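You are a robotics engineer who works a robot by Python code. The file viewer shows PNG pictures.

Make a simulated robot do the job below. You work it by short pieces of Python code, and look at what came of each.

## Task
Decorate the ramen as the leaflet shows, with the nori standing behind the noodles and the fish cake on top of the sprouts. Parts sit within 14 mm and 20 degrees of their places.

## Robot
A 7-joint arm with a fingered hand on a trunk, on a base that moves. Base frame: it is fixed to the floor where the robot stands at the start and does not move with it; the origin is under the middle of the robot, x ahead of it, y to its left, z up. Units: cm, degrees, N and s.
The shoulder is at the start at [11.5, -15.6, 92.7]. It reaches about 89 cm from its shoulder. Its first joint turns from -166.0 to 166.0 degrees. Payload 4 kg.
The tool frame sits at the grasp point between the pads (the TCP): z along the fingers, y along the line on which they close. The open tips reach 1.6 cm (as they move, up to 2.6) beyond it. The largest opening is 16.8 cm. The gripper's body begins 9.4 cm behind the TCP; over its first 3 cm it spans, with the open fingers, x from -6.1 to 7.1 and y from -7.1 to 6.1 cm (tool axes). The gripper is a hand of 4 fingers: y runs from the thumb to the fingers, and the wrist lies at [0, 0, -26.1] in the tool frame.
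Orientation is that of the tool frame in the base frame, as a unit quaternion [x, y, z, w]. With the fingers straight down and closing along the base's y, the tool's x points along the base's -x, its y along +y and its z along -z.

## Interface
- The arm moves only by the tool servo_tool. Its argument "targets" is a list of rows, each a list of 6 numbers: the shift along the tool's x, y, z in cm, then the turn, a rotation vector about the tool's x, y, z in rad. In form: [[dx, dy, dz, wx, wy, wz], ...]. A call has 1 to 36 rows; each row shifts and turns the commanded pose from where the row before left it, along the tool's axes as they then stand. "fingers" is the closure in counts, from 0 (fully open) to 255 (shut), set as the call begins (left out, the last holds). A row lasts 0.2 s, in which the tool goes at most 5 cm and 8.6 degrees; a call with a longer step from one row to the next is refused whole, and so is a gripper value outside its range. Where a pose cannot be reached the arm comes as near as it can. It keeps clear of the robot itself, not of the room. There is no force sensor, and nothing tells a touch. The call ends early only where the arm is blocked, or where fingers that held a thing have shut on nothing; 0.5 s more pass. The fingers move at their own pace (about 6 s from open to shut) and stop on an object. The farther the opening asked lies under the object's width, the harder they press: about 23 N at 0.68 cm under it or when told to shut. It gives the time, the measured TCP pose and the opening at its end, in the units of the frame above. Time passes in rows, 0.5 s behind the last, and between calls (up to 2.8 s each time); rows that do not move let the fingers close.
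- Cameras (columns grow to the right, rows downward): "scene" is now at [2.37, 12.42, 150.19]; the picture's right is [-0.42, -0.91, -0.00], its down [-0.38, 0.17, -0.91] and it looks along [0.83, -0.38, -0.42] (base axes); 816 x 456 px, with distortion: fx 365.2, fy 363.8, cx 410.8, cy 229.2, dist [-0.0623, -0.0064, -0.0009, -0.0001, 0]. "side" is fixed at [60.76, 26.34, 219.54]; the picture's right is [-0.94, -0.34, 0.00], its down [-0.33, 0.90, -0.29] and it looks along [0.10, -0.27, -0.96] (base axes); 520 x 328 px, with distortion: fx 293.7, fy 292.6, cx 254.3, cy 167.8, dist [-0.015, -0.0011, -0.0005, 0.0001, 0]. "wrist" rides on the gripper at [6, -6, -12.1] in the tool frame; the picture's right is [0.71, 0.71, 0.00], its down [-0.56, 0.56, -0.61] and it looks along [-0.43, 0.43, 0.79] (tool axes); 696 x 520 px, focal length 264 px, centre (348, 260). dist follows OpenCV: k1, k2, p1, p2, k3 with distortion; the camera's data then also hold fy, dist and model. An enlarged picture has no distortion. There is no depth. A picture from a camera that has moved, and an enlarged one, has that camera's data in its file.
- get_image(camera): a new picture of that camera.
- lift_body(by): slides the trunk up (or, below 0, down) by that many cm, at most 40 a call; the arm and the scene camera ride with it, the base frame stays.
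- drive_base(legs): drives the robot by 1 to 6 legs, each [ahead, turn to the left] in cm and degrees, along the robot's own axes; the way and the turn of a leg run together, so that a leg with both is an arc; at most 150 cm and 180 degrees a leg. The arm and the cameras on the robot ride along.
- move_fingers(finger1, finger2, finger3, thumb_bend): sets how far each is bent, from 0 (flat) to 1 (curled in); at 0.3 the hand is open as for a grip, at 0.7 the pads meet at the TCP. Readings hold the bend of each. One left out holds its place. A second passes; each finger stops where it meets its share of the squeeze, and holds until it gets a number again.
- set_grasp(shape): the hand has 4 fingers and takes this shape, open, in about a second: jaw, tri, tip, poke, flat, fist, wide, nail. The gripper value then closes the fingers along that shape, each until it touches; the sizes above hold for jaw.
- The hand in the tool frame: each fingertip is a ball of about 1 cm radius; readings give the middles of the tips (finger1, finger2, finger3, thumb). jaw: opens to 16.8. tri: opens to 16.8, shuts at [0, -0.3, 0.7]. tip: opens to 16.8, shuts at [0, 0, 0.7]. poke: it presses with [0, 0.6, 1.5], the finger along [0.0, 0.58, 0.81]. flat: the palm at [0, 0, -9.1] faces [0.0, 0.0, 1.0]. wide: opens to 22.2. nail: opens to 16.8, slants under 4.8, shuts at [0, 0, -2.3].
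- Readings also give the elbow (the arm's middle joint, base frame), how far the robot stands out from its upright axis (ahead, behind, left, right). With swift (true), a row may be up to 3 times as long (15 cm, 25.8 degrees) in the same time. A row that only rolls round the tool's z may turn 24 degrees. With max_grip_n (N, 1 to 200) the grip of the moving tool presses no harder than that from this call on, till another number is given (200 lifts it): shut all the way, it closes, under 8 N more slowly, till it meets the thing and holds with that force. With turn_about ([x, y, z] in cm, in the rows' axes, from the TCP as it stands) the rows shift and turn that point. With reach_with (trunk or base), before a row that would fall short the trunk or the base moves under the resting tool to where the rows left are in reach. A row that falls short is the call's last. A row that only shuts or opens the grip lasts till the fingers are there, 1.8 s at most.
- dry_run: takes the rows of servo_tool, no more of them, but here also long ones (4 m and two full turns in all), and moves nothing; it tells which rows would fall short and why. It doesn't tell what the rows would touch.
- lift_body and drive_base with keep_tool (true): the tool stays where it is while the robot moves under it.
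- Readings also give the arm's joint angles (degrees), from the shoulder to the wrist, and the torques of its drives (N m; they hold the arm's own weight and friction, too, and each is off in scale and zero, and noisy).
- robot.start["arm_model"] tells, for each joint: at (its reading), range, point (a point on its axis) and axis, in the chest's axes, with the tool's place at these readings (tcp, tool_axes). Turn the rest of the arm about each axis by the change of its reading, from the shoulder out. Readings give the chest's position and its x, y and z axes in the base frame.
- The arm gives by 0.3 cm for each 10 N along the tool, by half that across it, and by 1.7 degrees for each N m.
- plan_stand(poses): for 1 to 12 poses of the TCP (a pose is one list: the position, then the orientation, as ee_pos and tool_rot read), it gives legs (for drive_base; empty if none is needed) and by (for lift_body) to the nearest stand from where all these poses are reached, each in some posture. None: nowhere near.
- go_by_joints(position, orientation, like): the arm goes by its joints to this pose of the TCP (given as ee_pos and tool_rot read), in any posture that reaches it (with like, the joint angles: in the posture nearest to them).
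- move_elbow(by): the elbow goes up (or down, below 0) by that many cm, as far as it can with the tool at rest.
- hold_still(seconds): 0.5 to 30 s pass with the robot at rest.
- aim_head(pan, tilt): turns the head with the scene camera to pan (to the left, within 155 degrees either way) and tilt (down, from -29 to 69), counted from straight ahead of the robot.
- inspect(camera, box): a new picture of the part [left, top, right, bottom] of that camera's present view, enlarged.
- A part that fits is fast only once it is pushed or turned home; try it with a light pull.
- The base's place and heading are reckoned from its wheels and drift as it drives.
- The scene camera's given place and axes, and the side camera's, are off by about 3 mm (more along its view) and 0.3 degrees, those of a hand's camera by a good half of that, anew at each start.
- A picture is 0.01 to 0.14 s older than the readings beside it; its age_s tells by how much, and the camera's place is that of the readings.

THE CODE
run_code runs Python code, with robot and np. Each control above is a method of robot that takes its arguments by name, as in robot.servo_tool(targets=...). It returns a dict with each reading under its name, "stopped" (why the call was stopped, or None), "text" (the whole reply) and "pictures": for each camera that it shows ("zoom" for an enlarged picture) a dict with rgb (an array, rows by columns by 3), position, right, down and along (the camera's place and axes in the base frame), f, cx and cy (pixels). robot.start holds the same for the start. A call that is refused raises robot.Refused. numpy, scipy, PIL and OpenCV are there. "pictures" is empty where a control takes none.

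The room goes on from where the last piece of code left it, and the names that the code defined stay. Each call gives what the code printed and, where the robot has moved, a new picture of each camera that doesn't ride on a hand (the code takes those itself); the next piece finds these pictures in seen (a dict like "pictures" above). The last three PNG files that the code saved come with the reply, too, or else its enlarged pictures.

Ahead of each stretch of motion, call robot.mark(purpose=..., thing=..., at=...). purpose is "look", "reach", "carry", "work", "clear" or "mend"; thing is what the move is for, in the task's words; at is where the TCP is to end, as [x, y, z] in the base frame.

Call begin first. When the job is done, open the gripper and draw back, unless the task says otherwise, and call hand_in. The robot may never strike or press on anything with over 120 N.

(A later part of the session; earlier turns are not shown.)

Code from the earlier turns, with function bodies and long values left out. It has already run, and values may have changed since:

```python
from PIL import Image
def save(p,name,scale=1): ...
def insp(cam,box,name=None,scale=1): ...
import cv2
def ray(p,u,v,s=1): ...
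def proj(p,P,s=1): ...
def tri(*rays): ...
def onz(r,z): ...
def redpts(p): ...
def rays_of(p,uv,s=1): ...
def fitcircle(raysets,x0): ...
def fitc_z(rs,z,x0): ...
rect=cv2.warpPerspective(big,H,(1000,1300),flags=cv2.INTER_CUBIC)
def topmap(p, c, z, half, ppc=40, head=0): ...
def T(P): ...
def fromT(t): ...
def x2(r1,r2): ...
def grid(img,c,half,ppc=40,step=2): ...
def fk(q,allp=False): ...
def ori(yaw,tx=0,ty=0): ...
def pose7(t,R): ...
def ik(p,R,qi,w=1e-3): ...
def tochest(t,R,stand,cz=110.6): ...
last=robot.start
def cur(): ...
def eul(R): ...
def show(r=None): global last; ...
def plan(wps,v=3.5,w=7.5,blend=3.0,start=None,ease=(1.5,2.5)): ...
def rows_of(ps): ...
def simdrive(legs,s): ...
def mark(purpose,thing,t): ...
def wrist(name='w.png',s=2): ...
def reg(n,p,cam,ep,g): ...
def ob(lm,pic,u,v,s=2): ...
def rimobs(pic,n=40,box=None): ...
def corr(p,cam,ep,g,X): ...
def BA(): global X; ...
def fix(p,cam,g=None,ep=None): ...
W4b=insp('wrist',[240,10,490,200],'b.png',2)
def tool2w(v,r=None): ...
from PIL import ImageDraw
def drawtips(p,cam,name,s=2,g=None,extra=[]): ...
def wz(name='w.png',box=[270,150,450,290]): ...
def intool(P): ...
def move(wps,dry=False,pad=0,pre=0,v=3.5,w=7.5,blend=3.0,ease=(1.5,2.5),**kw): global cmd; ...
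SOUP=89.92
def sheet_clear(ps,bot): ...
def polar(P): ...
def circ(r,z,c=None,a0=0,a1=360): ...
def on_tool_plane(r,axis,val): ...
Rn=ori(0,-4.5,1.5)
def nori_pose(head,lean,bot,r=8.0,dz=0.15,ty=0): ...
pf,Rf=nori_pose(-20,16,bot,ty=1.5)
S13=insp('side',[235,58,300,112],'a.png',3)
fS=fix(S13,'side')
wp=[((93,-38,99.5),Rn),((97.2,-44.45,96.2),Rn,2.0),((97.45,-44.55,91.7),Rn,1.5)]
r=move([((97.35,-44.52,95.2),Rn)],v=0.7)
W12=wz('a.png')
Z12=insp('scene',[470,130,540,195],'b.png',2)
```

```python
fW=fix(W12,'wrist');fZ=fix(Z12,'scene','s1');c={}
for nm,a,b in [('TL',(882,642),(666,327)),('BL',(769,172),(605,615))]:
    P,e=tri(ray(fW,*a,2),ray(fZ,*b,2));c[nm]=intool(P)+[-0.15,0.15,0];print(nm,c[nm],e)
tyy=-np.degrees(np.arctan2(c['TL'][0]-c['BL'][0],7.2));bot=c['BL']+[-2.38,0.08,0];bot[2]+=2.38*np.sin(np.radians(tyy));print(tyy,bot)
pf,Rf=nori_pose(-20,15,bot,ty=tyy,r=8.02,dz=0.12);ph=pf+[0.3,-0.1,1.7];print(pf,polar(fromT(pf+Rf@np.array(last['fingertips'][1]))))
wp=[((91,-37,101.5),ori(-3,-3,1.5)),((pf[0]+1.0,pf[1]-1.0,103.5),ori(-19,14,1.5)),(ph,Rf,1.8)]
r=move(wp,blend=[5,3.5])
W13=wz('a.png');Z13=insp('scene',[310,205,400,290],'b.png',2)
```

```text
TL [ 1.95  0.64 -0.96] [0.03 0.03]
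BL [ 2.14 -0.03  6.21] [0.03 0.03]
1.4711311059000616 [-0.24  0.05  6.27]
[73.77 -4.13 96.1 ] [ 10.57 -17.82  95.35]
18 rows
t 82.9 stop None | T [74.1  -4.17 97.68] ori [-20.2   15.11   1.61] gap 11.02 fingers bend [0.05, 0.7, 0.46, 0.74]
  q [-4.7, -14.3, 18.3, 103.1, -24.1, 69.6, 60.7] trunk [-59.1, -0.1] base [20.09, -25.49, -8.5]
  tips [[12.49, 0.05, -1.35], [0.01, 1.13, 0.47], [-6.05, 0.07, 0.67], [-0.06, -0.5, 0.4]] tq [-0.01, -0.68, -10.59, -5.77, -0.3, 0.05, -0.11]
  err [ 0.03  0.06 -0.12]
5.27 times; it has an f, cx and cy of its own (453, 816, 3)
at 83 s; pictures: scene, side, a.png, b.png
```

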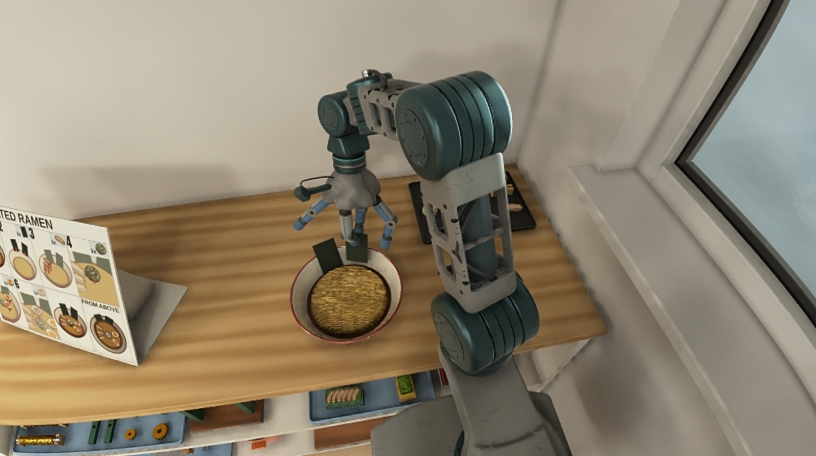

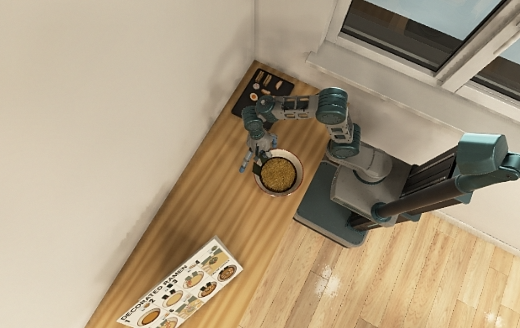

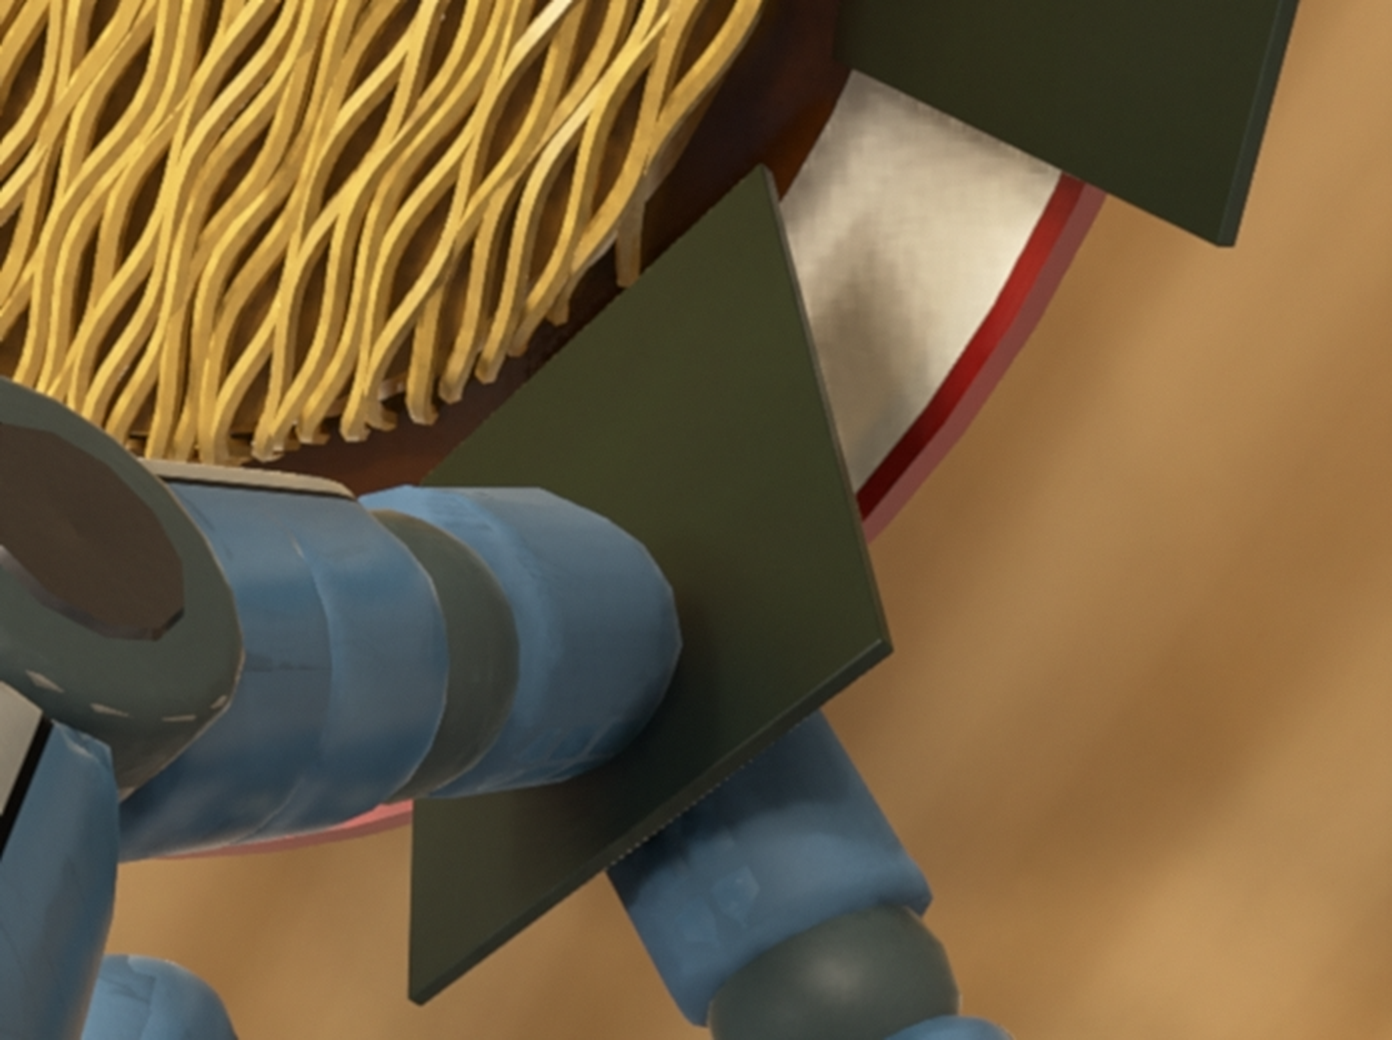

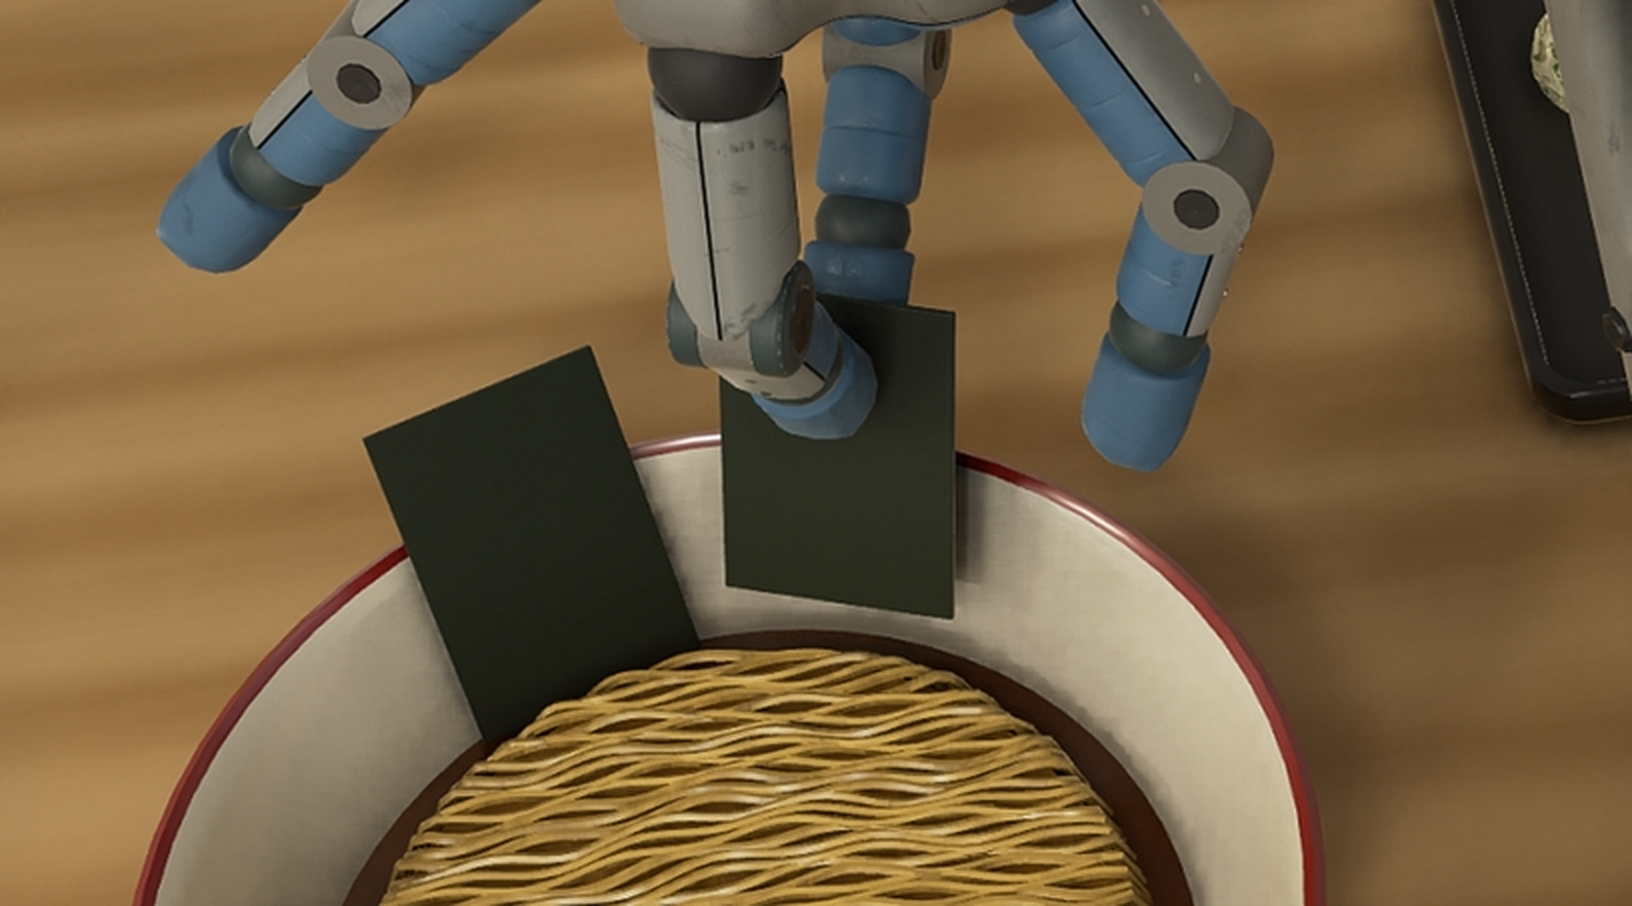

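```python
fW=fix(W13,'wrist');fZ=fix(Z13,'scene','s1')
for nm,a,b in [('BL',(764,165),(726,586)),('TR',(415,1000),(955,312))]:
    P,e=tri(ray(fW,*a,2),ray(fZ,*b,2));print(nm,intool(P),polar(P),e)
    if nm=='BL': zb=P[2]
print(polar(onz(ray(fZ,952,619,2),zb)))
print([polar(onz(ray(fW,*q,2),SOUP)) for q in[(850,75),(820,140),(783,200)]])
```

```text
BL [ 2.38 -0.3   6.  ] [ 8.5  -1.53 91.9 ] [0.01 0.01]
TR [-2.61  0.47 -1.04] [ 10.86 -31.16  98.63] [0.04 0.04]
[  8.34 -34.49  91.9 ]
[array([ 8.79,  3.47, 89.92]), array([ 8.81, -1.01, 89.92]), array([ 8.8 , -5.59, 89.92])]
at 83 s; pictures: none, as the robot has not moved
```

```python
a=np.radians(-20);out=np.array([np.cos(a),np.sin(a),0]);tg=np.array([-np.sin(a),np.cos(a),0])
pf2=ph-0.12*out-0.25*tg+[0,0,-1.72]
r=move([(pf2,Rf)],v=0.8)
W9=wz('a.png')
mark('clear','nori',pf2+2.2*out+[0,0,4.5])
r=robot.move_fingers(finger2=0.60,thumb_bend=0.645);show(r)
r=robot.hold_still(seconds=2.2);show(r)
W10=wz('b.png',[270,150,470,320]);Z10=insp('scene',[310,205,400,290],'c.png',2)
```

```text
4 rows
t 84.0 stop None | T [73.92 -4.49 96.07] ori [-20.2   15.11   1.61] gap 11.02 fingers bend [0.05, 0.7, 0.46, 0.74]
  q [-4.1, -15.6, 19.3, 105.4, -21.2, 66.5, 58.2] trunk [-59.1, -0.1] base [20.09, -25.49, -8.5]
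  tips [[12.49, 0.05, -1.35], [0.01, 1.13, 0.47], [-6.05, 0.07, 0.67], [-0.06, -0.5, 0.4]] tq [0.13, -0.73, -10.49, -5.3, -0.28, 0.06, -0.14]
  err [ 0.04 -0.07 -0.01]
t 85.3 stop None | T [73.94 -4.5  96.09] ori [-20.2   15.11   1.61] gap 11.16 fingers bend [0.05, 0.67, 0.46, 0.65]
  q [-4.1, -15.6, 19.2, 105.4, -21.2, 66.5, 58.2] trunk [-59.1, -0.1] base [20.09, -25.49, -8.5]
  tips [[12.49, 0.05, -1.35], [-0.01, 1.75, 0.51], [-6.05, 0.07, 0.67], [0.04, -1.85, 0.64]] tq [0.0, -0.31, -10.14, -5.5, -0.39, 0.16, -0.06]
t 87.7 stop None | T [73.94 -4.49 96.09] ori [-20.2   15.11   1.61] gap 11.28 fingers bend [0.05, 0.6, 0.46, 0.64]
  q [-4.1, -15.6, 19.2, 105.4, -21.2, 66.5, 58.2] trunk [-59.1, -0.1] base [20.09, -25.49, -8.5]
  tips [[12.49, 0.05, -1.35], [0.01, 3.11, 0.62], [-6.05, 0.07, 0.67], [-0.09, -2.17, 0.78]] tq [-0.21, -0.41, -10.21, -5.62, -0.39, 0.14, -0.06]
5.27 times; it has an f, cx and cy of its own (453, 816, 3)
at 88 s; pictures: scene, side, a.png, b.png, c.png
```

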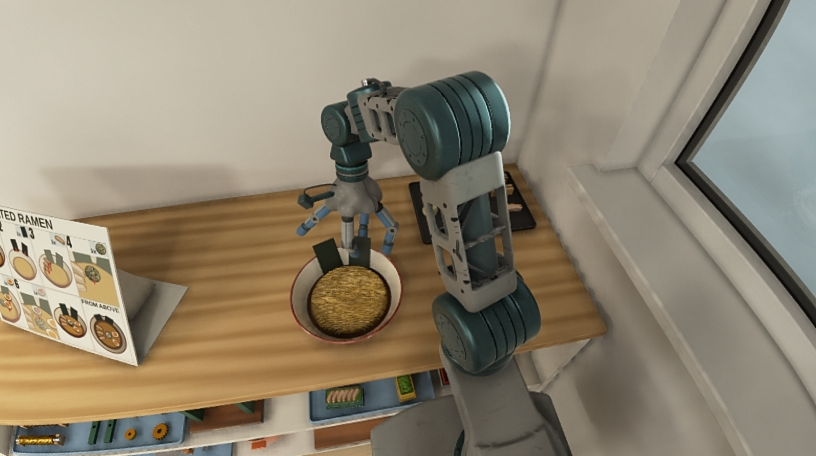

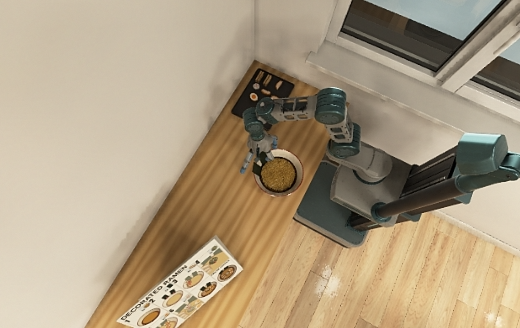

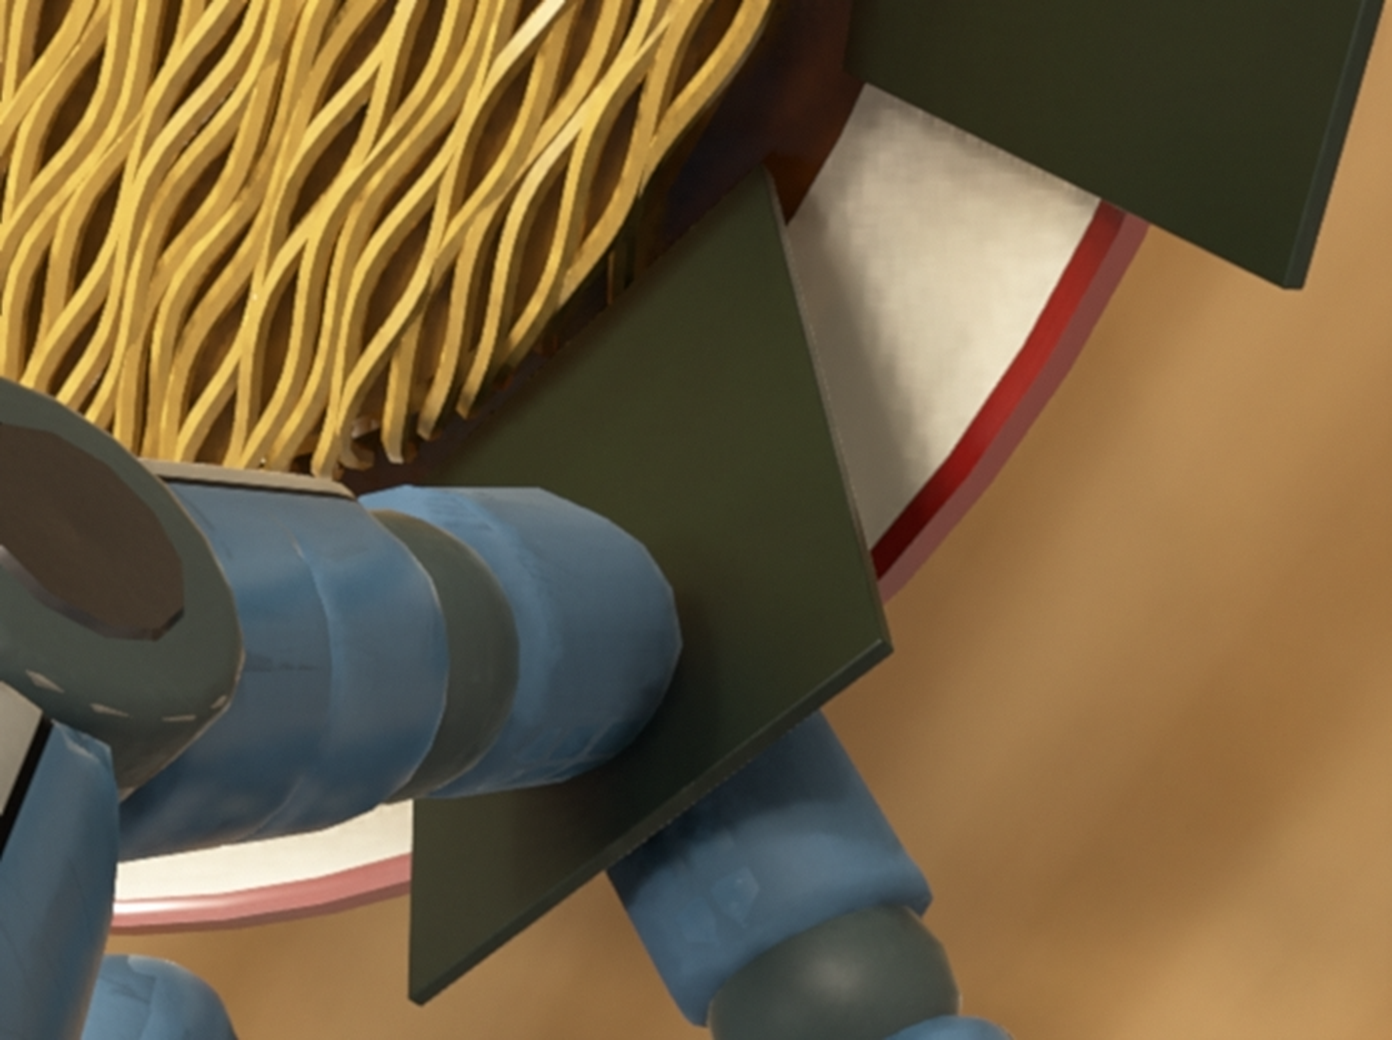

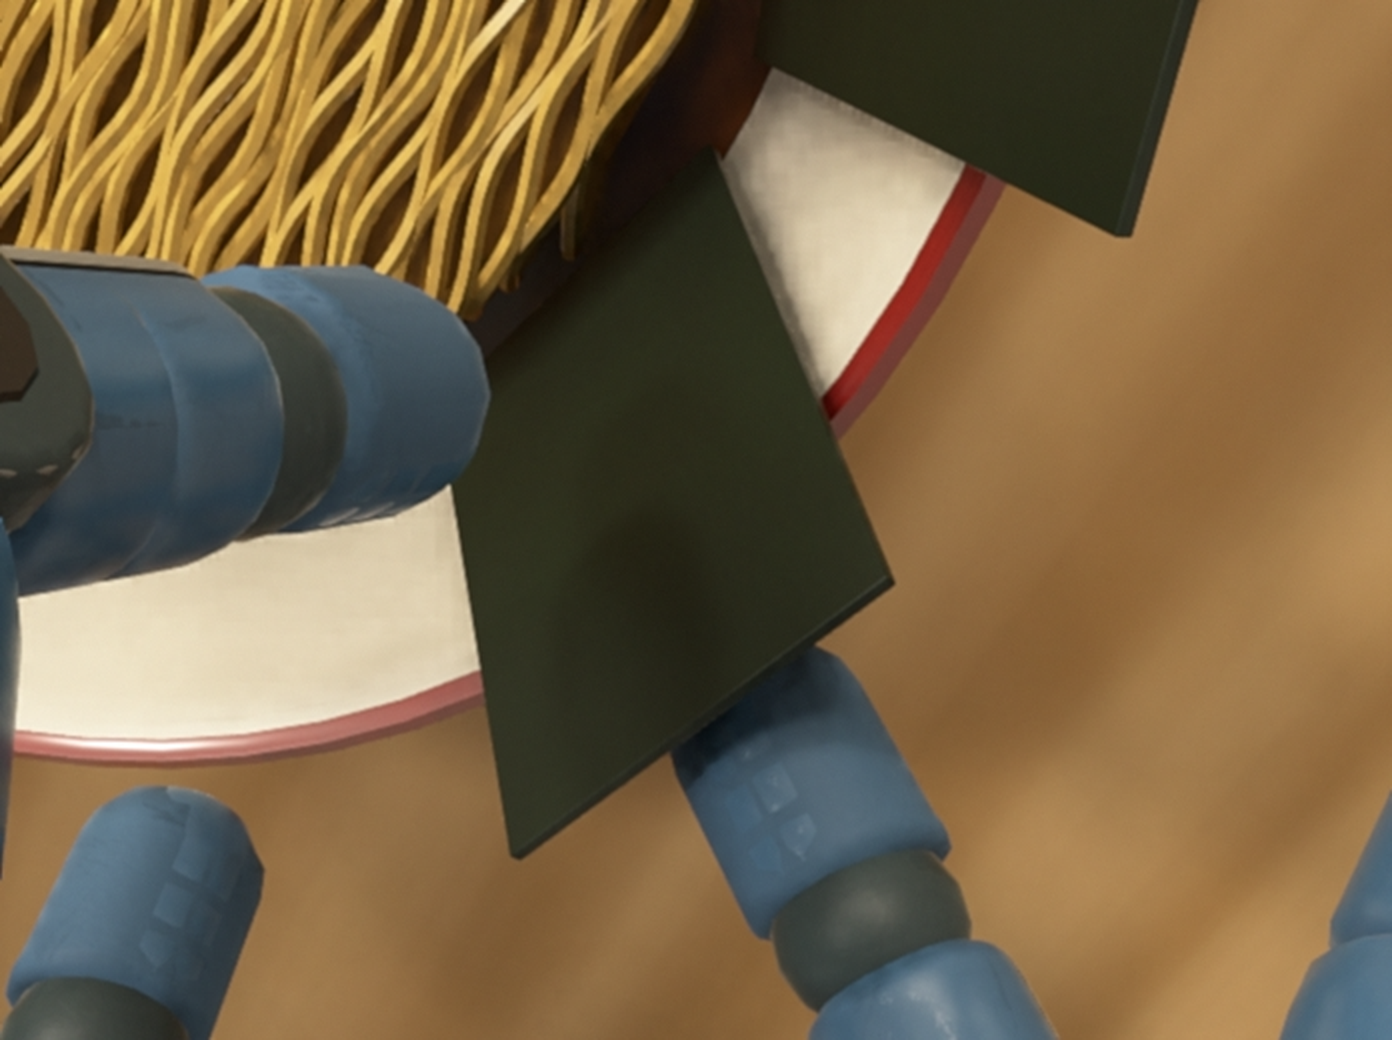

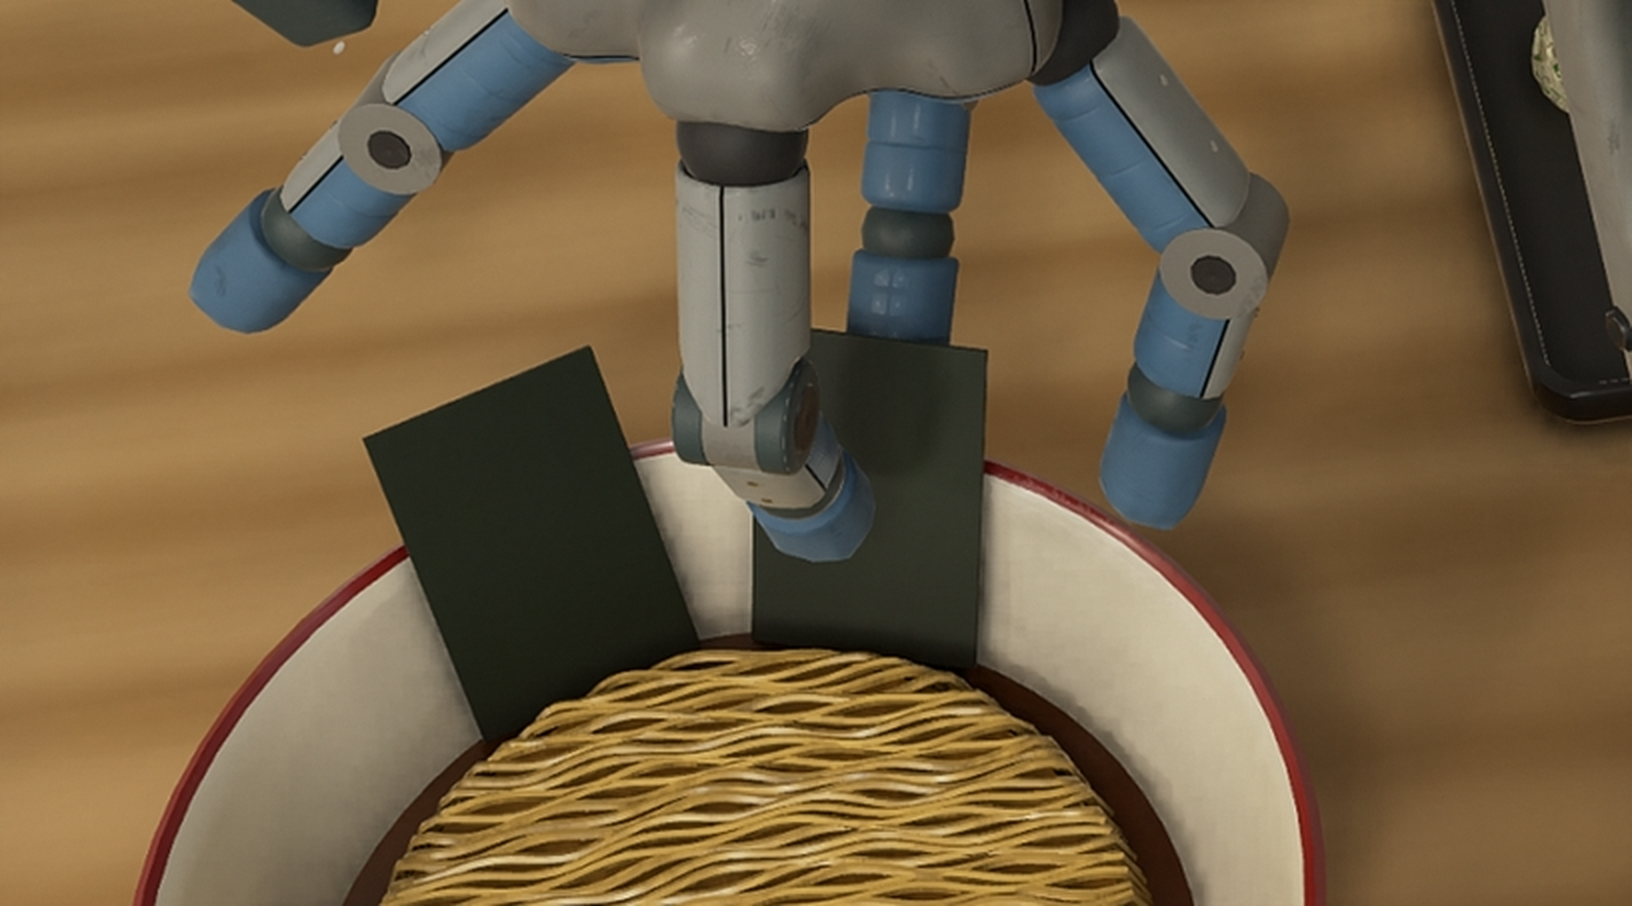

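```python
r=move([(pf2+2.2*out+[0,0,4.5],Rf,1.6)],ease=(1.5,1.0))
ctr=fromT([88,-41,0]);ppc=50;half=9
tm=topmap(fix(W4b,'wrist','w4'),ctr,86.35,half,ppc,-8.5)
def blobs(tm,c,half,ppc,mask,amin=5,amax=12):
    n,lab,st,cen=cv2.connectedComponentsWithStats(mask.astype(np.uint8));out=[]
    for i in range(1,n):
        A_=st[i,4]/ppc**2
        if not amin<A_<amax: continue
        cs,_=cv2.findContours((lab==i).astype(np.uint8),cv2.RETR_EXTERNAL,cv2.CHAIN_APPROX_NONE);m=np.zeros(lab.shape,np.uint8);cv2.drawContours(m,cs,-1,1,-1)
        v,u=np.nonzero(m);P=np.stack([c[0]+half-v/ppc,c[1]+half-u/ppc],1);mu=P.mean(0);w_,V=np.linalg.eigh(np.cov(P.T));ax=V[:,1]
        k=max(cs,key=len)[:,0];Cn=np.stack([c[0]+half-k[:,1]/ppc,c[1]+half-k[:,0]/ppc],1)
        hd=(np.degrees(np.arctan2(ax[1],ax[0]))+90)%180-90
        out.append(dict(c=mu,head=hd,len=np.ptp(P@ax),wid=np.ptp(P@V[:,0]),cont=Cn,area=m.sum()/ppc**2));print('blob',mu,'axis heading',round(hd,1),'size',round(out[-1]['len'],2),round(out[-1]['wid'],2),round(out[-1]['area'],1))
    return out
bl=blobs(tm,(88,-41),half,ppc,(tm[...,0]>130)&(tm[...,0].astype(int)>tm[...,2].astype(int)-3))
Image.fromarray(grid(tm,ctr,half,ppc)).save('a.png')
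# leaflet porks
Zb14=insp('scene',[280,215,415,350],'b.png',2)
```

```text
5 rows
t 89.2 stop None | T [ 75.93  -5.09 100.57] ori [-20.19  14.95   1.57] gap 11.28 fingers bend [0.05, 0.6, 0.46, 0.64]
  q [-5.8, -9.3, 19.4, 95.9, -31.3, 75.9, 64.7] trunk [-59.1, -0.1] base [20.09, -25.49, -8.5]
  tips [[12.49, 0.05, -1.35], [0.01, 3.11, 0.62], [-6.05, 0.07, 0.67], [-0.09, -2.17, 0.78]] tq [-0.24, -0.07, -10.31, -6.19, -0.43, 0.15, -0.07]
  err [-0.01  0.08 -0.01]
blob [ 94.93 -33.11] axis heading -8.5 size 4.8 2.8 9.8
blob [ 95.98 -39.05] axis heading 76.9 size 3.23 2.37 5.5
blob [ 90.65 -38.43] axis heading 1.1 size 5.27 2.12 9.4
blob [ 86.89 -45.74] axis heading 89.0 size 5.97 3.13 10.2
blob [ 84.36 -37.56] axis heading 0.3 size 5.24 2.15 9.3
3.29 times; it has an f, cx and cy of its own (453, 816, 3)
at 89 s; pictures: scene, side, a.png, b.png
```

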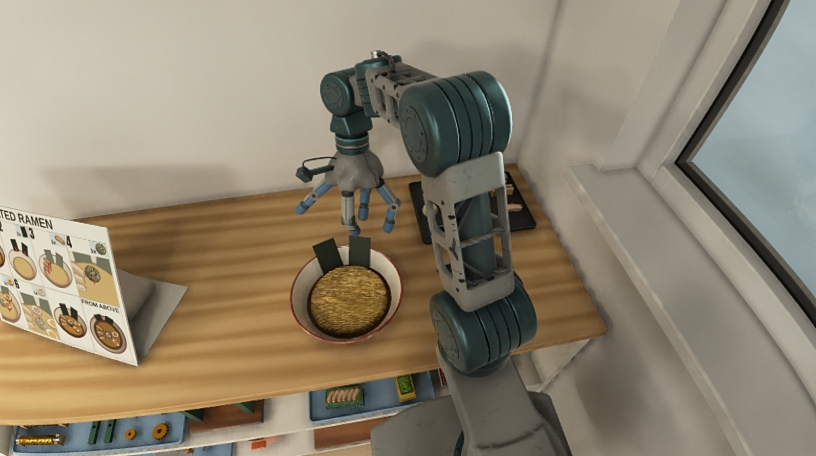

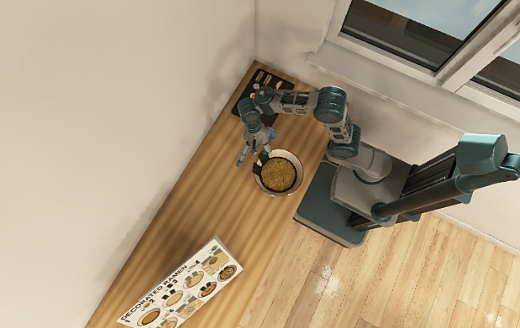

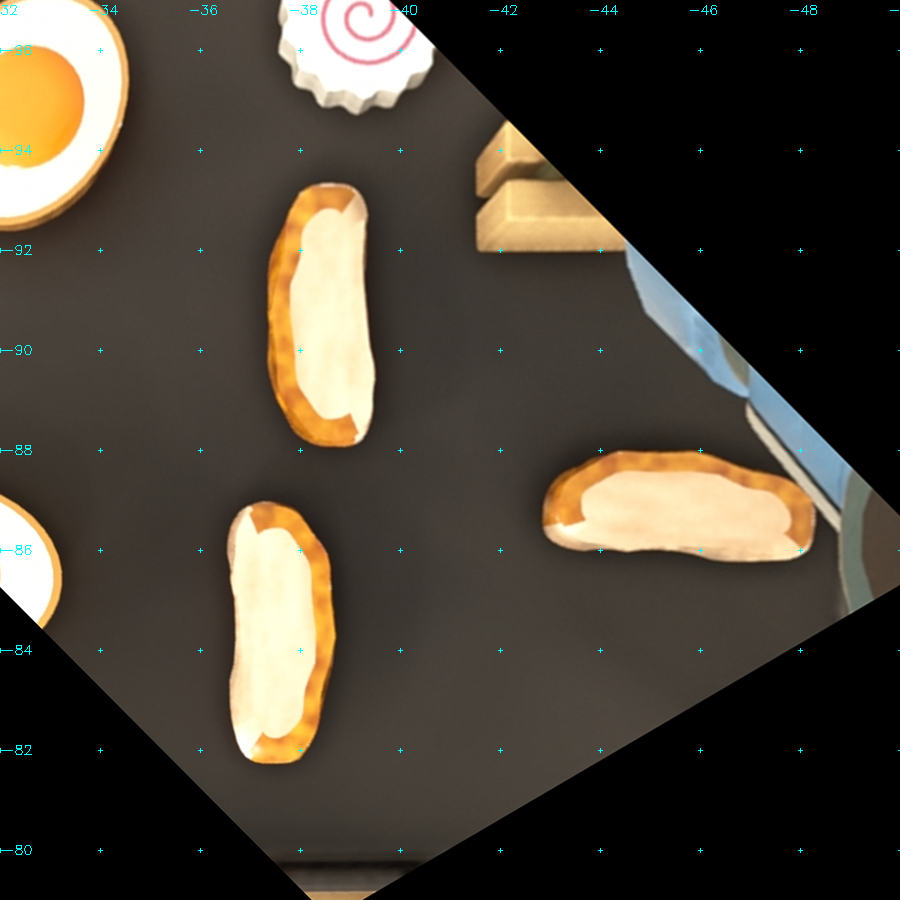

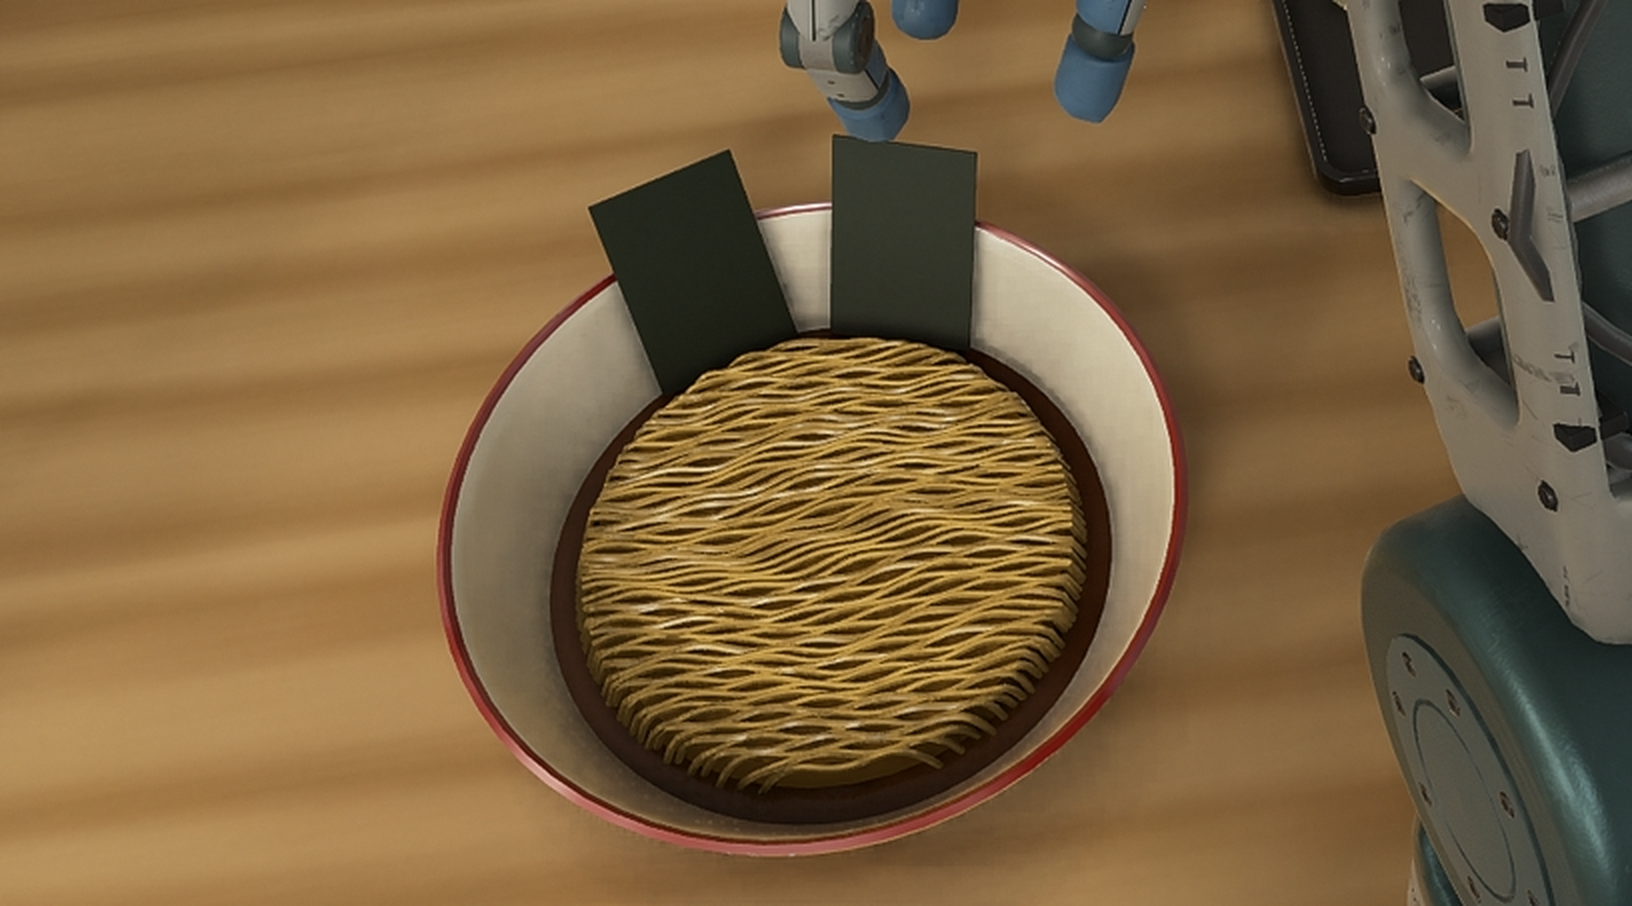

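```python
pc_=bl[-1]
# pork outline in its own frame: (u = toward the bowl centre/right, v = toward the rind)
d=pc_['cont']-pc_['c'];OUT=np.stack([-d[:,0],-d[:,1]],1)[::6]
def place2(c,ang): 
    a=np.radians(ang);return np.array(c)+OUT@np.array([[np.cos(a),np.sin(a)],[-np.sin(a),np.cos(a)]])
NOM={'p1':((-4.63,3.15),-24),'p2':((-4.95,0.15),-1),'p3':((-4.62,-3.12),23)}
im=Image.fromarray(rect);dr=ImageDraw.Draw(im)
def px(P): return [(497+40.4*x,746-40.4*y) for x,y in P]
for k,(c,a) in NOM.items(): dr.line(px(place2(c,a)),fill=(0,255,0))
def gapfor(held,nb,side,off):
    c,a=held;ar=np.radians(a);u=np.array([np.cos(ar),np.sin(ar)]);v=np.array([-np.sin(ar),np.cos(ar)])
    H_=place2(c,a)
    for t in np.arange(1.2,3,0.02):
        f=np.array(c)-off*u+side*t*v
        if np.linalg.norm(H_-f,axis=1).min()>0.85: break
    f2=f+side*0.2*v
    return np.linalg.norm(place2(*nb)-f2,axis=1).min()-1.06,f2
for sp_ in (0.4,0.5,0.6,0.7):
  for off in (0.7,1.0,1.2):
    P1=((-4.63+0.25*sp_,3.15+sp_),-28);P2=((-4.95,0.1),-1);P3=((-4.62+0.25*sp_,-3.12-sp_),27)
    print(sp_,off,'p1|p2',round(gapfor(P1,P2,-1,off)[0],2),'p2|p1',round(gapfor(P2,P1,1,off)[0],2),'p3|p2',round(gapfor(P3,P2,1,off)[0],2),'p2|p3',round(gapfor(P2,P3,-1,off)[0],2))
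sp_=0.55;P1=((-4.63+0.25*sp_,3.15+sp_),-28);P3=((-4.62+0.25*sp_,-3.12-sp_),27)
for P_ in(P1,P2,P3): dr.line(px(place2(*P_)),fill=(0,0,255))
im.crop((100,450,900,1050)).resize((1600,1200)).save('a.png')
```

```text
0.4 0.7 p1|p2 -0.09 p2|p1 -0.25 p3|p2 0.05 p2|p3 -0.17
0.4 1.0 p1|p2 0.03 p2|p1 -0.13 p3|p2 0.16 p2|p3 -0.04
0.4 1.2 p1|p2 0.15 p2|p1 -0.07 p3|p2 0.24 p2|p3 0.08
0.5 0.7 p1|p2 0.01 p2|p1 -0.15 p3|p2 0.15 p2|p3 -0.07
0.5 1.0 p1|p2 0.13 p2|p1 -0.02 p3|p2 0.26 p2|p3 0.06
0.5 1.2 p1|p2 0.25 p2|p1 0.03 p3|p2 0.34 p2|p3 0.18
0.6 0.7 p1|p2 0.11 p2|p1 -0.05 p3|p2 0.24 p2|p3 0.03
0.6 1.0 p1|p2 0.23 p2|p1 0.08 p3|p2 0.36 p2|p3 0.16
0.6 1.2 p1|p2 0.34 p2|p1 0.14 p3|p2 0.44 p2|p3 0.28
0.7 0.7 p1|p2 0.21 p2|p1 0.05 p3|p2 0.34 p2|p3 0.13
0.7 1.0 p1|p2 0.32 p2|p1 0.18 p3|p2 0.47 p2|p3 0.26
0.7 1.2 p1|p2 0.44 p2|p1 0.24 p3|p2 0.54 p2|p3 0.37
at 89 s; pictures: a.png
```

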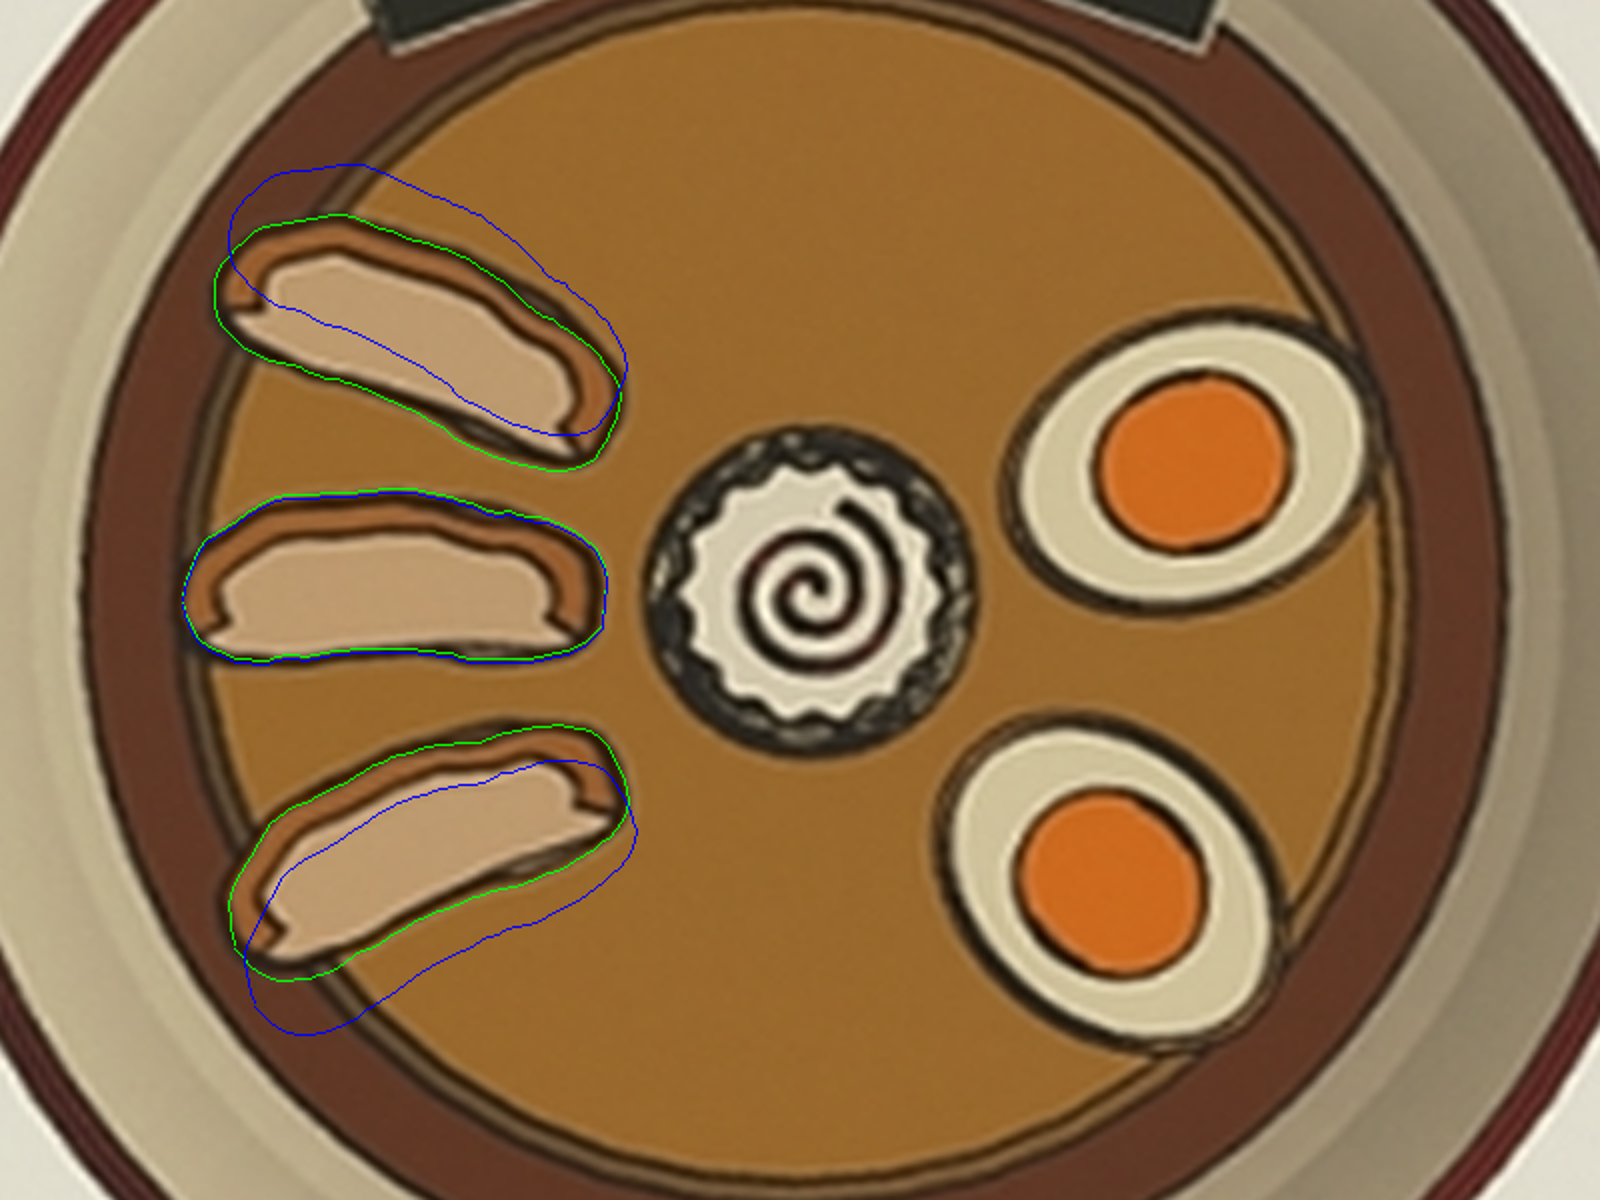

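```python
gA=np.array([87.0,-44.7,87.17]);RA=ori(-2,0,1.5)
mark('reach','pork',gA)
r=robot.move_fingers(finger1=0.0,finger2=0.638,thumb_bend=0.625);show(r)
wp=[((86,-40,97.5),RA),(gA+[0,0,4.0],RA,2.0),(gA,RA,1.0)]
ps=move(wp,blend=[5,2],dry=True)
r=move(wp,blend=[5,2])
W15=wz('a.png');Z15=insp('scene',[470,165,540,230],'b.png',2)
```

```text
t 90.4 stop None | T [ 75.95  -5.12 100.55] ori [-20.2   15.11   1.61] gap 11.76 fingers bend [0.0, 0.63, 0.46, 0.62]
  q [-5.8, -9.3, 19.4, 95.9, -31.3, 75.9, 64.6] trunk [-59.1, -0.1] base [20.09, -25.49, -8.5]
  tips [[12.8, -0.05, -1.57], [0.0, 2.52, 0.62], [-6.05, 0.07, 0.67], [0.01, -2.63, 0.69]] tq [-0.11, -0.28, -10.6, -5.8, -0.36, 0.1, -0.09]
20 rows
every row is in reach
fingertips at the last pose, as now bent (base frame): [[81.7, -44.5, 88.5], [81.8, -57.6, 86.6], [78.3, -63.0, 86.7], [76.8, -56.6, 86.6]]
20 rows
t 94.9 stop None | T [ 86.98 -44.64  87.2 ] ori [-2.21  0.03  1.47] gap 11.57 fingers bend [0.0, 0.63, 0.46, 0.62]
  q [32.2, -16.0, 41.9, 85.5, 2.3, 52.3, -15.9] trunk [-59.1, -0.1] base [20.09, -25.49, -8.5]
  tips [[12.68, -0.04, -1.48], [0.0, 2.5, 0.72], [-6.05, 0.07, 0.67], [0.01, -2.63, 0.69]] tq [-0.29, -0.52, -14.07, -6.14, 0.02, -0.13, -0.04]
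  err [-0.02  0.06  0.03]
6.87 times; it has an f, cx and cy of its own (453, 816, 3)
at 95 s; pictures: scene, side, a.png, b.png
```

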